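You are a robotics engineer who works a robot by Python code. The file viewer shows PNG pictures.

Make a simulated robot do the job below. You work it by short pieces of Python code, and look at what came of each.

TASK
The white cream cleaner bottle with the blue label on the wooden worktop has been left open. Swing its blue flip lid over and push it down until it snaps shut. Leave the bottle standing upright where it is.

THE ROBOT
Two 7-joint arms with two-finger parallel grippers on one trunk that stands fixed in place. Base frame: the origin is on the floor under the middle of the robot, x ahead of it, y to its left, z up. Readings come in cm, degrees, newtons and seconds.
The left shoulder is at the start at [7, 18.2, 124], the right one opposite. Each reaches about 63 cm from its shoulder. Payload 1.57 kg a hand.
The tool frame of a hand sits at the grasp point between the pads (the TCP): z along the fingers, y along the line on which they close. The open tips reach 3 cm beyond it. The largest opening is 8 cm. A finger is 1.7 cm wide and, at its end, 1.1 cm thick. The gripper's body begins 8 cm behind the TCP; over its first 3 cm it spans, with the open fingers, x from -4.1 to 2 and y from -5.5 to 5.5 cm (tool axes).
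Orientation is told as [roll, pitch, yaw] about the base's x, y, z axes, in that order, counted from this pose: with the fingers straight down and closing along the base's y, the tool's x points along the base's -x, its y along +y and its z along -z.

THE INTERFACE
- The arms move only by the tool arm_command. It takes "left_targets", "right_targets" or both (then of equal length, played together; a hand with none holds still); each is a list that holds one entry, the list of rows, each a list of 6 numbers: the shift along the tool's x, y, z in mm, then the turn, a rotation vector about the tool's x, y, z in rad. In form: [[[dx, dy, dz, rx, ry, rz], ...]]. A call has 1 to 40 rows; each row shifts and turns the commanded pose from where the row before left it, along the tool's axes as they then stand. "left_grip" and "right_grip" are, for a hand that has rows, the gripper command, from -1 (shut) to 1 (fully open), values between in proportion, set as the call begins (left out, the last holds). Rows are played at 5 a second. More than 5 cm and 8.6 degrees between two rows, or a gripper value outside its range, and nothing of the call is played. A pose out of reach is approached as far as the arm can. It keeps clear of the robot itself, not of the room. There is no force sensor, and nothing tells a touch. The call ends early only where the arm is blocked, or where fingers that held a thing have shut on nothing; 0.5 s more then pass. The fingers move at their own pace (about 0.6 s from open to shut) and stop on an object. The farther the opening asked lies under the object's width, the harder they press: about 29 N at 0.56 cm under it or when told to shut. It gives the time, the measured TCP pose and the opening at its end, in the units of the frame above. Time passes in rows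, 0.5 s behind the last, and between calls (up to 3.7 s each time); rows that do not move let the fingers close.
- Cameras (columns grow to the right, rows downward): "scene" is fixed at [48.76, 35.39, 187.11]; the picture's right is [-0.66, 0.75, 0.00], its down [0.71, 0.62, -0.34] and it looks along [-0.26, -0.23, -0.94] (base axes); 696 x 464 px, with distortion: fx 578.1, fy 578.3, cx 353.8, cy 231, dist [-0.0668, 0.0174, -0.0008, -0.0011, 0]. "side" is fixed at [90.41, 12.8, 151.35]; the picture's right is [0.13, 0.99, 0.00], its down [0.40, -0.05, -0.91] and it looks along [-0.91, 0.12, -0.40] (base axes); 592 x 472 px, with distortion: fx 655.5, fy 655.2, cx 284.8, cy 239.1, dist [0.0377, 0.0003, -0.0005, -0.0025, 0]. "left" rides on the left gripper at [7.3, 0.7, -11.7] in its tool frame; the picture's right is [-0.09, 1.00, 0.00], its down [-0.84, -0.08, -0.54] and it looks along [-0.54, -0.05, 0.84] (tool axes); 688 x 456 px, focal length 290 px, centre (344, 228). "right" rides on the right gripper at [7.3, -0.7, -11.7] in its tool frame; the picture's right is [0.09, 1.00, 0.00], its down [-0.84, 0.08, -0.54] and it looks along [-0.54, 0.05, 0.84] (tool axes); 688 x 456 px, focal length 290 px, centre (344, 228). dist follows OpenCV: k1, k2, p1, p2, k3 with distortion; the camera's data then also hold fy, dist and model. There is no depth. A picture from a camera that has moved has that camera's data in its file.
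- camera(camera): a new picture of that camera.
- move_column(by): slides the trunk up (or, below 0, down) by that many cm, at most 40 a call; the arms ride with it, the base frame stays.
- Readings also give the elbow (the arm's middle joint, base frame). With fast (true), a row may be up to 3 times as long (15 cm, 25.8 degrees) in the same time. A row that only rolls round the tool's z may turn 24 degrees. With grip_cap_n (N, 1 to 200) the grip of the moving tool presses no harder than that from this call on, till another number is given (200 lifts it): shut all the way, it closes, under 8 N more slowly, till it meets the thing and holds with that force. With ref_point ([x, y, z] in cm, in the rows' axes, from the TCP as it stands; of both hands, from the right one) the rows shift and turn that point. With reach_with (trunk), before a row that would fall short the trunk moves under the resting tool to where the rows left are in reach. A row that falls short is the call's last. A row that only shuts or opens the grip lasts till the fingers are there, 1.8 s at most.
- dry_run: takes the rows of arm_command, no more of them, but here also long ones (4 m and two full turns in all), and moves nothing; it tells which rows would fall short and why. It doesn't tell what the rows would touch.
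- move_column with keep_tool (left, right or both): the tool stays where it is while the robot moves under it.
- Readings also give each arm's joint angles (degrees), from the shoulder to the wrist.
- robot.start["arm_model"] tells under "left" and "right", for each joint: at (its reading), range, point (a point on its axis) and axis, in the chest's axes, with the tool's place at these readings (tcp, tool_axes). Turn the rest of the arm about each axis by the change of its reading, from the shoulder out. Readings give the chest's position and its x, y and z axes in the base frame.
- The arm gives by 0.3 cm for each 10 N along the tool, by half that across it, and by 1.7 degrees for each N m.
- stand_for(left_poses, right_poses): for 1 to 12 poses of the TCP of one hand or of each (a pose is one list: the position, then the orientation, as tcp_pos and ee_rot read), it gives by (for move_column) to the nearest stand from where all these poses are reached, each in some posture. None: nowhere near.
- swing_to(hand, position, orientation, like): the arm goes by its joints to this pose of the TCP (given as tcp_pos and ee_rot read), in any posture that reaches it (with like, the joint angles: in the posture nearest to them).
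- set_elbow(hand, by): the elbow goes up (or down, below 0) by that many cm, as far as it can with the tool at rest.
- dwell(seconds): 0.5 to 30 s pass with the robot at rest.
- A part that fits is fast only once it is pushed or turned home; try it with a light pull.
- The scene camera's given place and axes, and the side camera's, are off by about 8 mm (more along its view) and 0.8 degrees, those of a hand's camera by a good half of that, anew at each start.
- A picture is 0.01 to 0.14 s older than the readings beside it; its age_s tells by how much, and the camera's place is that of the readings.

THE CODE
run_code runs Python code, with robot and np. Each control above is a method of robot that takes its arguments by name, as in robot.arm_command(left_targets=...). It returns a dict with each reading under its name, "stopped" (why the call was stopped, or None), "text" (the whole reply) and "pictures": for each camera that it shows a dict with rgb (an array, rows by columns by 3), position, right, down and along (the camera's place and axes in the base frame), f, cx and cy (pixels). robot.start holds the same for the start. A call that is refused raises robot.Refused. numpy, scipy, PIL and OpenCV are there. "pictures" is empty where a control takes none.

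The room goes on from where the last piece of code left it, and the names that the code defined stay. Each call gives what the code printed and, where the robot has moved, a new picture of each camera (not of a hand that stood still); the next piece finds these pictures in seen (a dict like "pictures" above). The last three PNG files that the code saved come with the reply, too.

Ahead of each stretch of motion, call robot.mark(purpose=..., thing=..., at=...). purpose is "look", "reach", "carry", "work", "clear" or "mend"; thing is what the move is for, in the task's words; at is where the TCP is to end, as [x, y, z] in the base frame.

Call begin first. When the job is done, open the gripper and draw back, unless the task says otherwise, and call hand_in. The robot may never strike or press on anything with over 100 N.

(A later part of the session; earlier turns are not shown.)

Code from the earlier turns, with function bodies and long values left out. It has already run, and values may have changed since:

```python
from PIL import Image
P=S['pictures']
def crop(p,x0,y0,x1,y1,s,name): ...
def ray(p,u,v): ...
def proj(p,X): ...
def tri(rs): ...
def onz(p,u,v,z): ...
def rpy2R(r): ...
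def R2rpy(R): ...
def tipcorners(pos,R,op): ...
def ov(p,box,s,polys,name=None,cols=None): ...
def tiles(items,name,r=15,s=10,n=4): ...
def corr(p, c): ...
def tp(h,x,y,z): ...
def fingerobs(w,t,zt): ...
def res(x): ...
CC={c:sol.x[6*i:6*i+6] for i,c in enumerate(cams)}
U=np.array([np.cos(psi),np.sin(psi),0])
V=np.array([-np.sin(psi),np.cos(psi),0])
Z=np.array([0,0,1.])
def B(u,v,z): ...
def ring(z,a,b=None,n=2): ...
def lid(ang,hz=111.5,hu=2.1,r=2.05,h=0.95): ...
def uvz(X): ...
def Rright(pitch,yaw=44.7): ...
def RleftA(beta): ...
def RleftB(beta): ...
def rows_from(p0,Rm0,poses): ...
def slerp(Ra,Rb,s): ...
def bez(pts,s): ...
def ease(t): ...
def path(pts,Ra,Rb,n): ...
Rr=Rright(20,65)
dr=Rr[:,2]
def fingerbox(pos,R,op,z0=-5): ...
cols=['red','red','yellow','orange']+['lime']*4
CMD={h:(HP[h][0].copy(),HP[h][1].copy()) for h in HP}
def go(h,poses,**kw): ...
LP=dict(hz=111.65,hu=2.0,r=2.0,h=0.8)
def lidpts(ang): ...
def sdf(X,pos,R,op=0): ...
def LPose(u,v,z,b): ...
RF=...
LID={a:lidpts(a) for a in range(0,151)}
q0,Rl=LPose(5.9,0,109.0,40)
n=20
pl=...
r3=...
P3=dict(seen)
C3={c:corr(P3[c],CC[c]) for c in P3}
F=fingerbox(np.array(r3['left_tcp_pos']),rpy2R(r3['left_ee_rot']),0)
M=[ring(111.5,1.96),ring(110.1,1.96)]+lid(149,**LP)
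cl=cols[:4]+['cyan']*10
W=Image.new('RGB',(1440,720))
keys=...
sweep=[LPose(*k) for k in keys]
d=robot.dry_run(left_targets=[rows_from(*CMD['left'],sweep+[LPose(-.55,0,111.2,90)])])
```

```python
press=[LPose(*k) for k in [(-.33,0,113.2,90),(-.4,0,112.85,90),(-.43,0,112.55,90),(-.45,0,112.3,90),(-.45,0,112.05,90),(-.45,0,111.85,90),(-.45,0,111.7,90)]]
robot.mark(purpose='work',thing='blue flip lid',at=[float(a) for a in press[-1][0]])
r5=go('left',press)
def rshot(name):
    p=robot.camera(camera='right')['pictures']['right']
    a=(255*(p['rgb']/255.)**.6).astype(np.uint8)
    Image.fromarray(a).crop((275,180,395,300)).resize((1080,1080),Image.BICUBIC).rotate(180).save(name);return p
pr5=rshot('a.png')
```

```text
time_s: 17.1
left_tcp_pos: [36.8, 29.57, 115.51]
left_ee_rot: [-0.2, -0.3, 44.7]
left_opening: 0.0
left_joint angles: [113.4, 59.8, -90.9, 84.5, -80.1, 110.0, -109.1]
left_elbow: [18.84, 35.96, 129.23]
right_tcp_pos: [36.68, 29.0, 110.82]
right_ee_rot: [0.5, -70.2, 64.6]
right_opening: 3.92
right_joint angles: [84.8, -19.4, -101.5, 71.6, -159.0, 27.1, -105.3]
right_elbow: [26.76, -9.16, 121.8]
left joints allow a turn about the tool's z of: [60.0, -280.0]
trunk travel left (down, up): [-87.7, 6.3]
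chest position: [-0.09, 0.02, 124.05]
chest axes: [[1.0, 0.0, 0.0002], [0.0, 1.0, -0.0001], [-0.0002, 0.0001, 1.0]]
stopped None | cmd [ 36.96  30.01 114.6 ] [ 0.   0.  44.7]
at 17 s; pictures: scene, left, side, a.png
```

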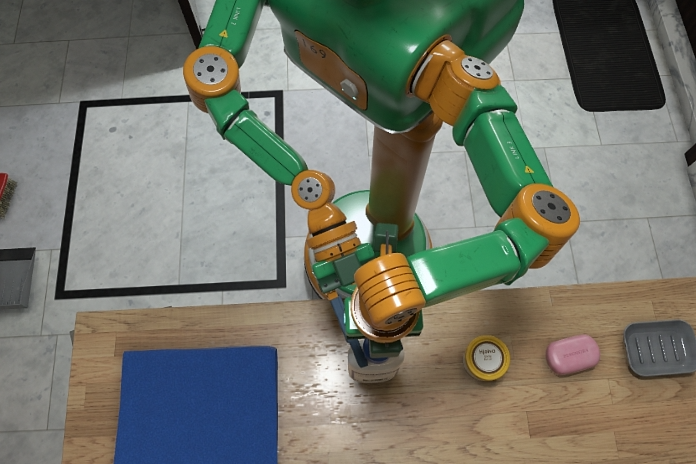

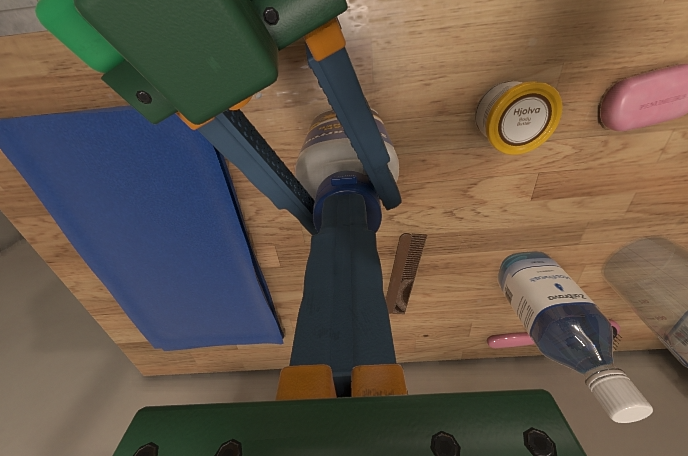

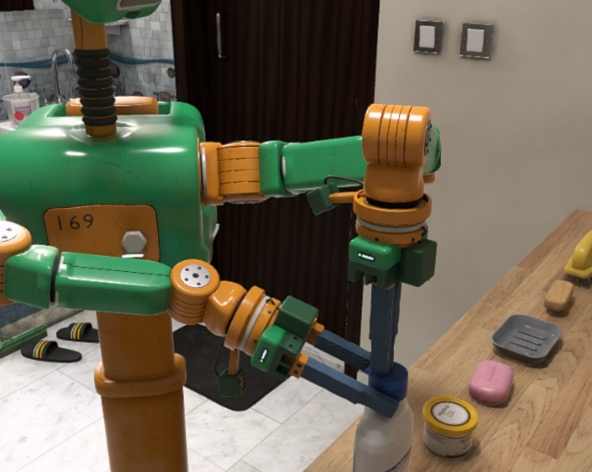

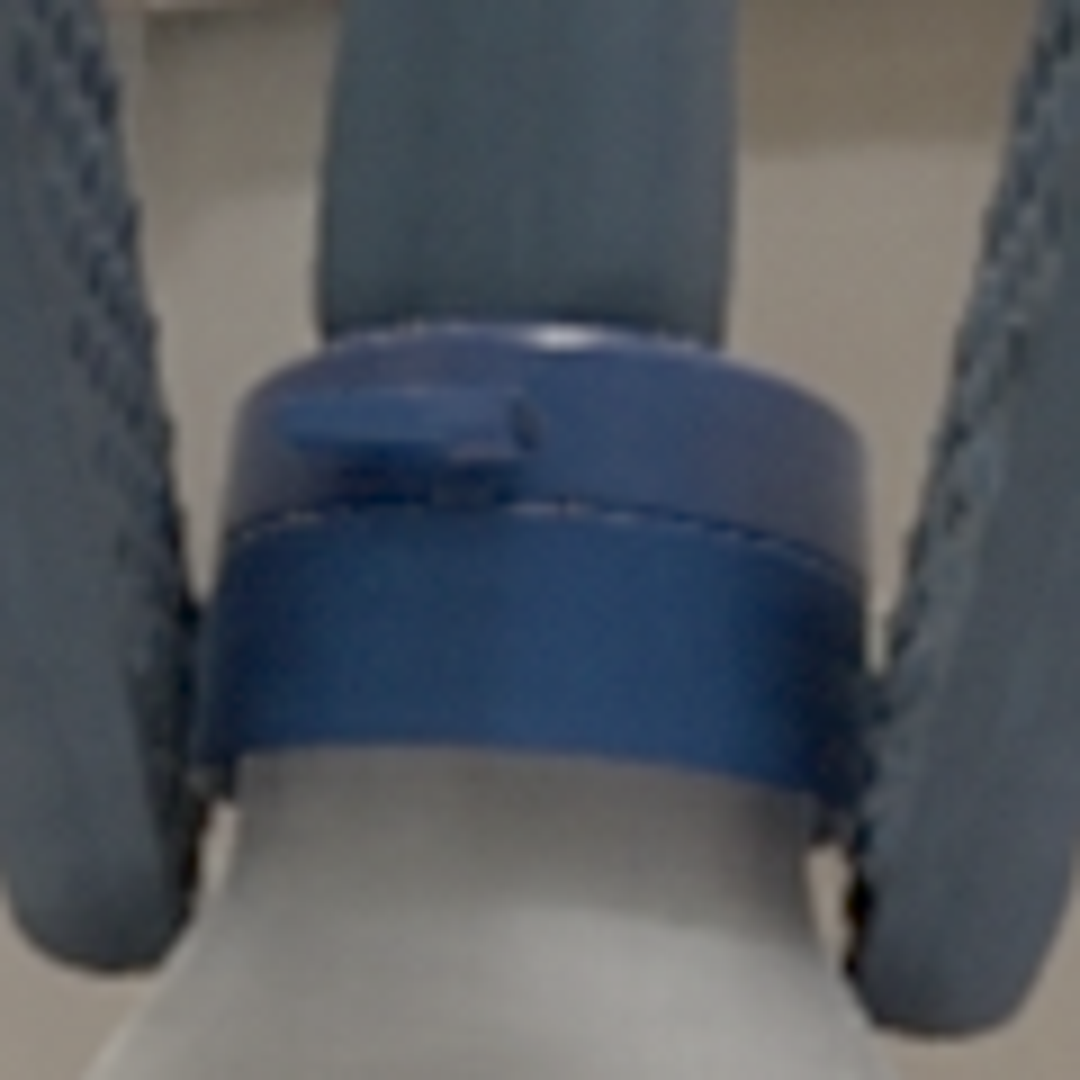

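```python
pa,Ra=CMD['left']
pb,Rb=LPose(-2,7,121.5,70)
n=12
up=[]
for i in range(1,n+1):
    s=ease(i/n)
    up.append((bez([pa,pa+3*Z,pa+7*Z+2*V,pb],s),slerp(Ra,Rb,ease(np.clip((i-3)/(n-3),0,1)))))
print([uvz(p+2.9*R[:,2]) for p,R in up[:6]])
d=robot.dry_run(left_targets=[rows_from(*CMD['left'],up)]);print(d['text'])
if d['text'].startswith('every row'):
    robot.mark(purpose='clear',thing='blue flip lid',at=[float(a) for a in pb])
    r6=go('left',up)
    pr6=rshot('a.png')
    crop(r6['pictures']['side'],345,340,435,430,10,'b.png')
```

```text
[array([ -0.45,   0.  , 111.88]), array([ -0.45,   0.03, 112.38]), array([ -0.46,   0.15, 113.17]), array([ -0.48,   0.4 , 114.19]), array([ -0.53,   0.83, 115.39]), array([ -0.64,   1.49, 116.67])]
every row is in reach
time_s: 20.1
left_tcp_pos: [30.27, 34.29, 124.27]
left_ee_rot: [-19.9, -0.3, 44.6]
left_opening: 0.0
left_joint angles: [158.9, 77.3, -115.2, 84.8, -65.8, 116.2, -119.4]
left_elbow: [10.29, 39.16, 129.92]
right_tcp_pos: [36.74, 29.04, 110.85]
right_ee_rot: [0.8, -69.9, 64.2]
right_opening: 3.92
right_joint angles: [84.9, -19.0, -101.3, 72.6, -159.1, 27.6, -105.1]
right_elbow: [26.77, -9.12, 121.75]
left joints allow a turn about the tool's z of: [40.0, -290.0]
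trunk travel left (down, up): [-87.7, 6.3]
chest position: [0.14, 0.37, 124.07]
chest axes: [[1.0, 0.0, -0.002], [0.0, 1.0, -0.0023], [0.002, 0.0023, 1.0]]
stopped None | cmd [ 30.24  34.6  124.23] [-20.    0.   44.7]
Traceback (most recent call last):
  File "code18", line 15, in <module>
    crop(r6['pictures']['side'],345,340,435,430,10,'b.png')
         ~~~~~~~~~~~~~~^^^^^^^^
KeyError: 'side'
at 20 s; pictures: scene, left, side, a.png
```

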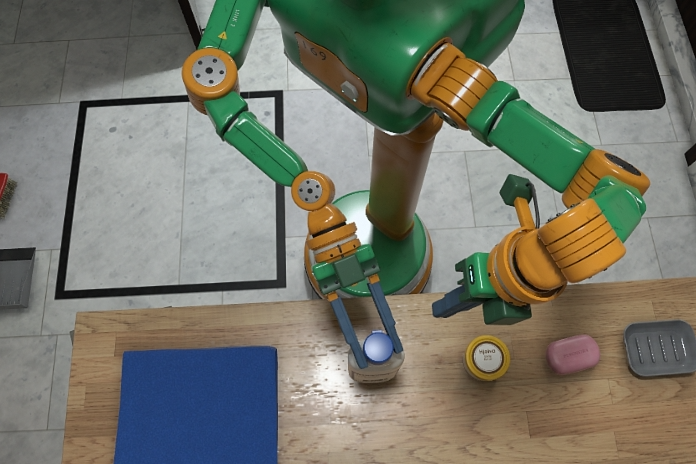

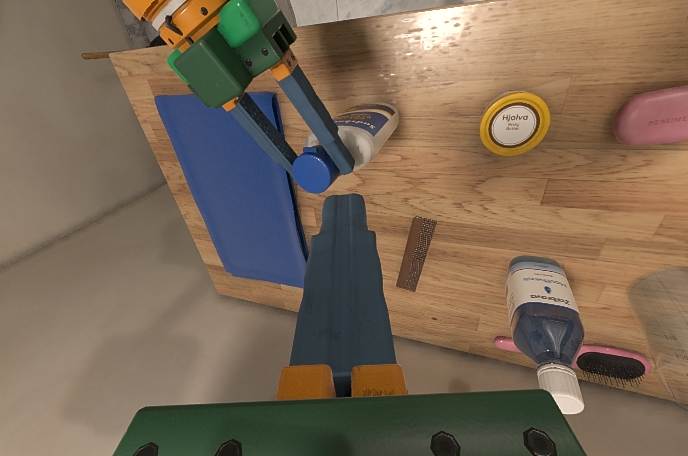

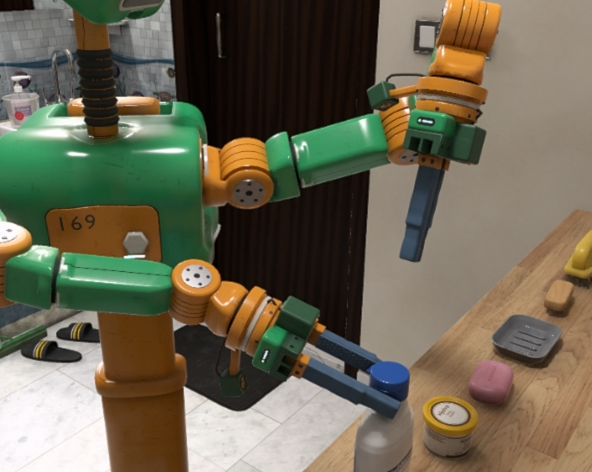

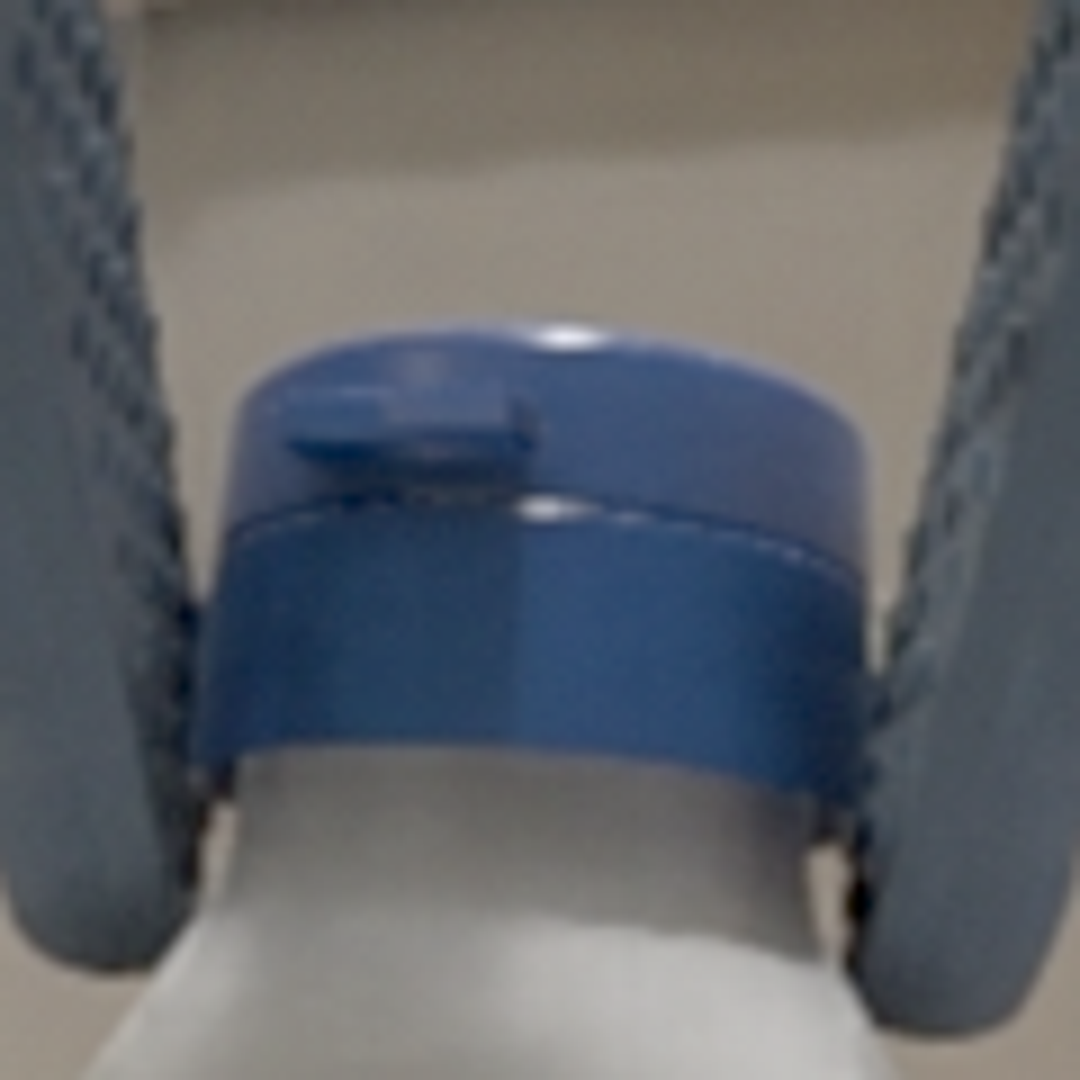

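```python
pa=CMD['right'][0]
pb=pa-10*dr+np.array([1.,-1.,1.])
back=path([pa,pa-6*dr,pb],Rr,slerp(Rr,Rright(25,70),1),9)
d=robot.dry_run(right_targets=[rows_from(*CMD['right'],back)]);print(d['text'])
if d['text'].startswith('every row'):
    robot.mark(purpose='clear',thing='cream cleaner bottle',at=[float(a) for a in pb])
    z=[[[0,0,0,0,0,0]]]
    r7=robot.arm_command(left_targets=z,right_targets=z,left_grip=1,right_grip=1)
    print(r7['right_opening'],r7['left_opening'],r7['stopped'])
    if r7['right_opening']>6:
        r8=go('right',back)
```

```text
every row is in reach
7.91 7.98 None
time_s: 23.3
left_tcp_pos: [30.35, 34.34, 124.27]
left_ee_rot: [-20.0, -0.1, 44.8]
left_opening: 7.98
left_joint angles: [158.6, 77.1, -115.1, 84.3, -65.8, 116.3, -119.6]
left_elbow: [10.39, 38.87, 130.25]
right_tcp_pos: [33.91, 19.58, 115.18]
right_ee_rot: [0.2, -64.9, 69.8]
right_opening: 7.91
right_joint angles: [102.2, 6.3, -100.9, 109.0, -144.0, 31.3, -107.2]
right_elbow: [28.76, -18.53, 128.53]
right joints allow a turn about the tool's z of: [220.0, -100.0]
trunk travel left (down, up): [-87.7, 6.3]
chest position: [0.14, 0.36, 124.07]
chest axes: [[1.0, 0.0, -0.002], [0.0, 1.0, -0.0023], [0.002, 0.0023, 1.0]]
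stopped None | cmd [ 33.86  19.66 115.11] [ -0. -65.  70.]
at 23 s; pictures: scene, right, left, side
```

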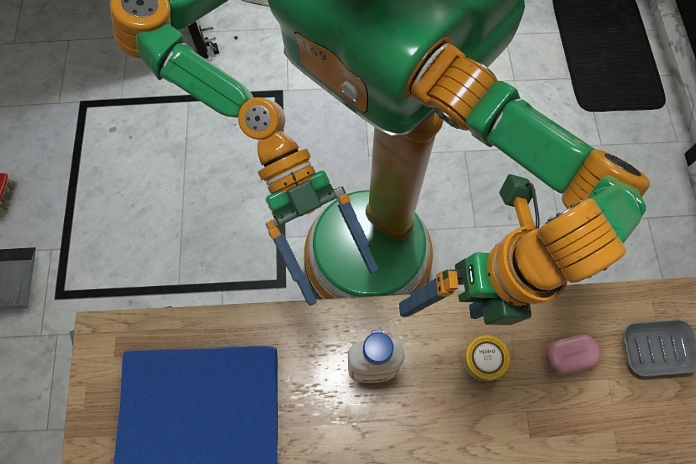

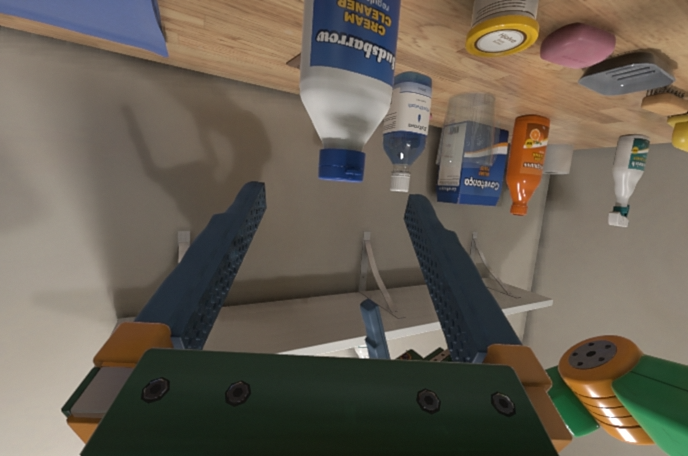

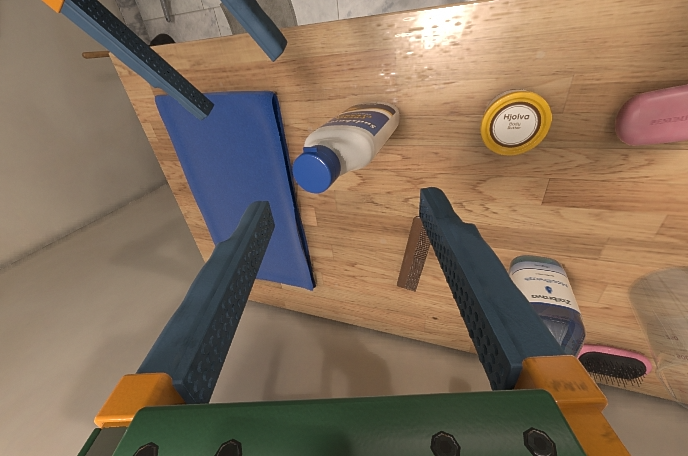

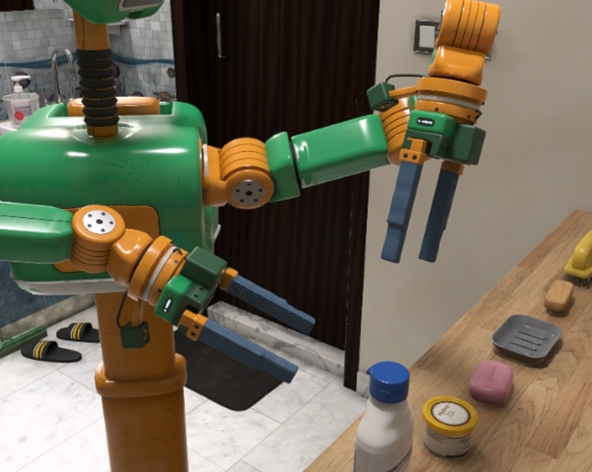

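```python
Pf=dict(seen)
def g(p,box,rot=0): return Image.fromarray((255*(p['rgb']/255.)**.7).astype(np.uint8)).crop(box).resize((640,640),Image.BICUBIC).rotate(rot)
W=Image.new('RGB',(1280,1280))
W.paste(g(P['scene'],(338,320,418,400)),(0,0));W.paste(g(Pf['scene'],(338,320,418,400)),(640,0))
W.paste(g(Pf['side'],(357,352,421,416)),(0,640));W.paste(g(Pf['right'],(310,130,374,194),180),(640,640))
W.save('a.png')
```

```text
at 23 s; pictures: a.png
```

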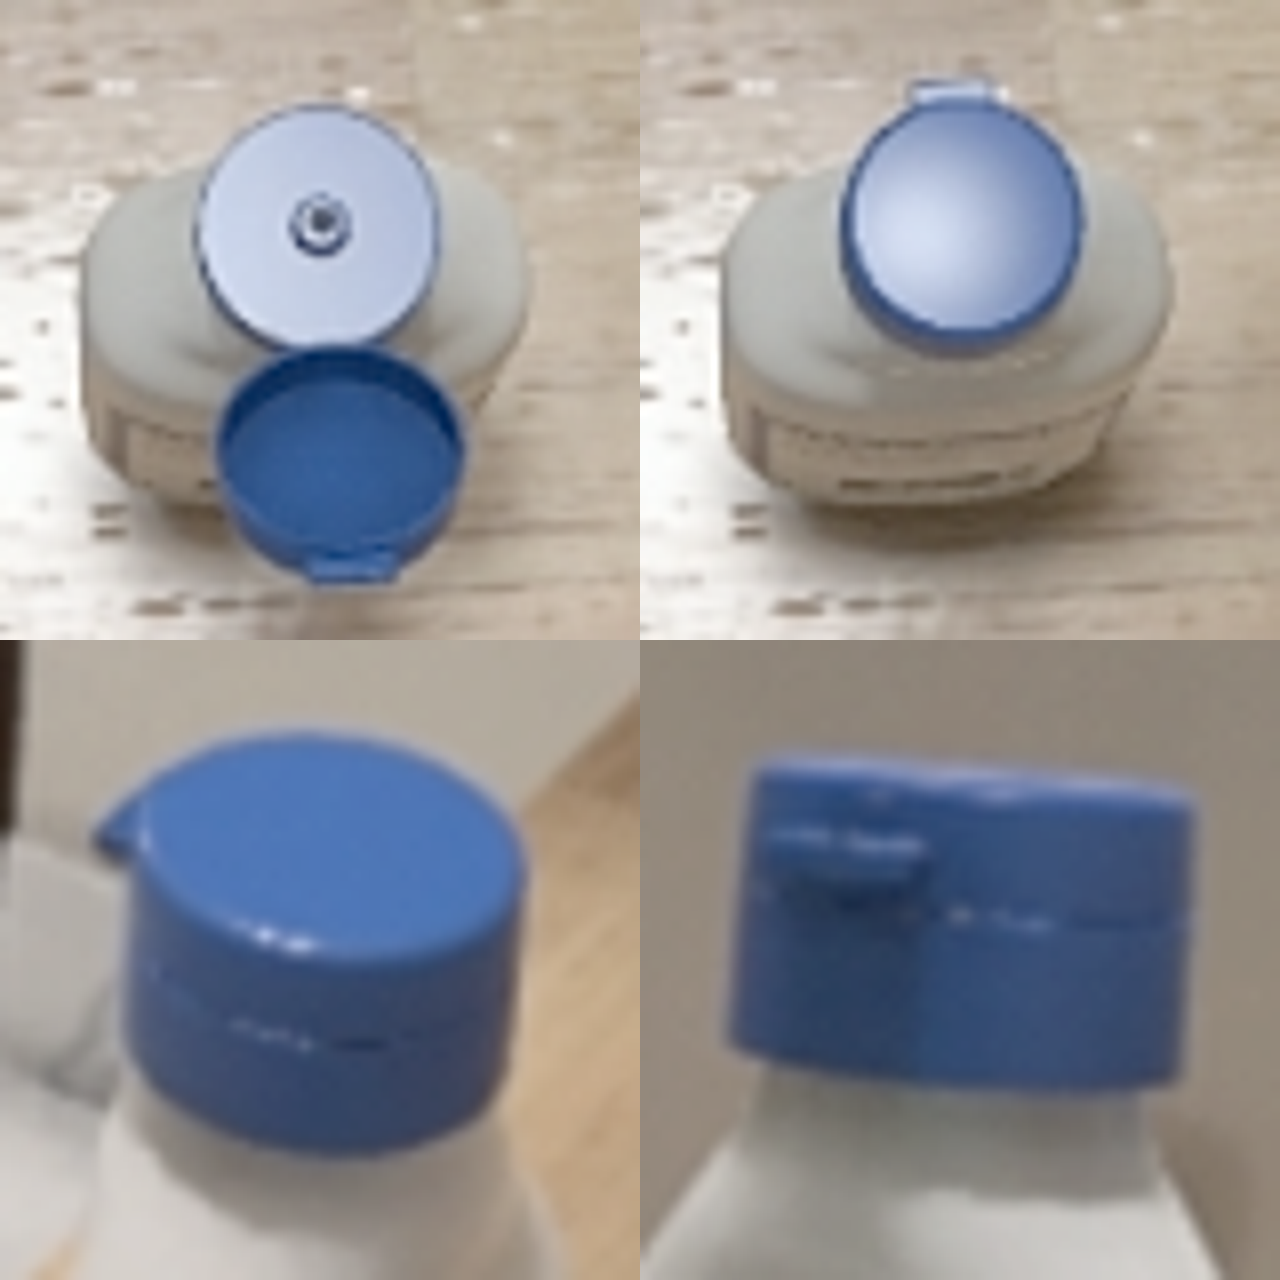

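Request:
hand_in()

```text
Handed in.
```

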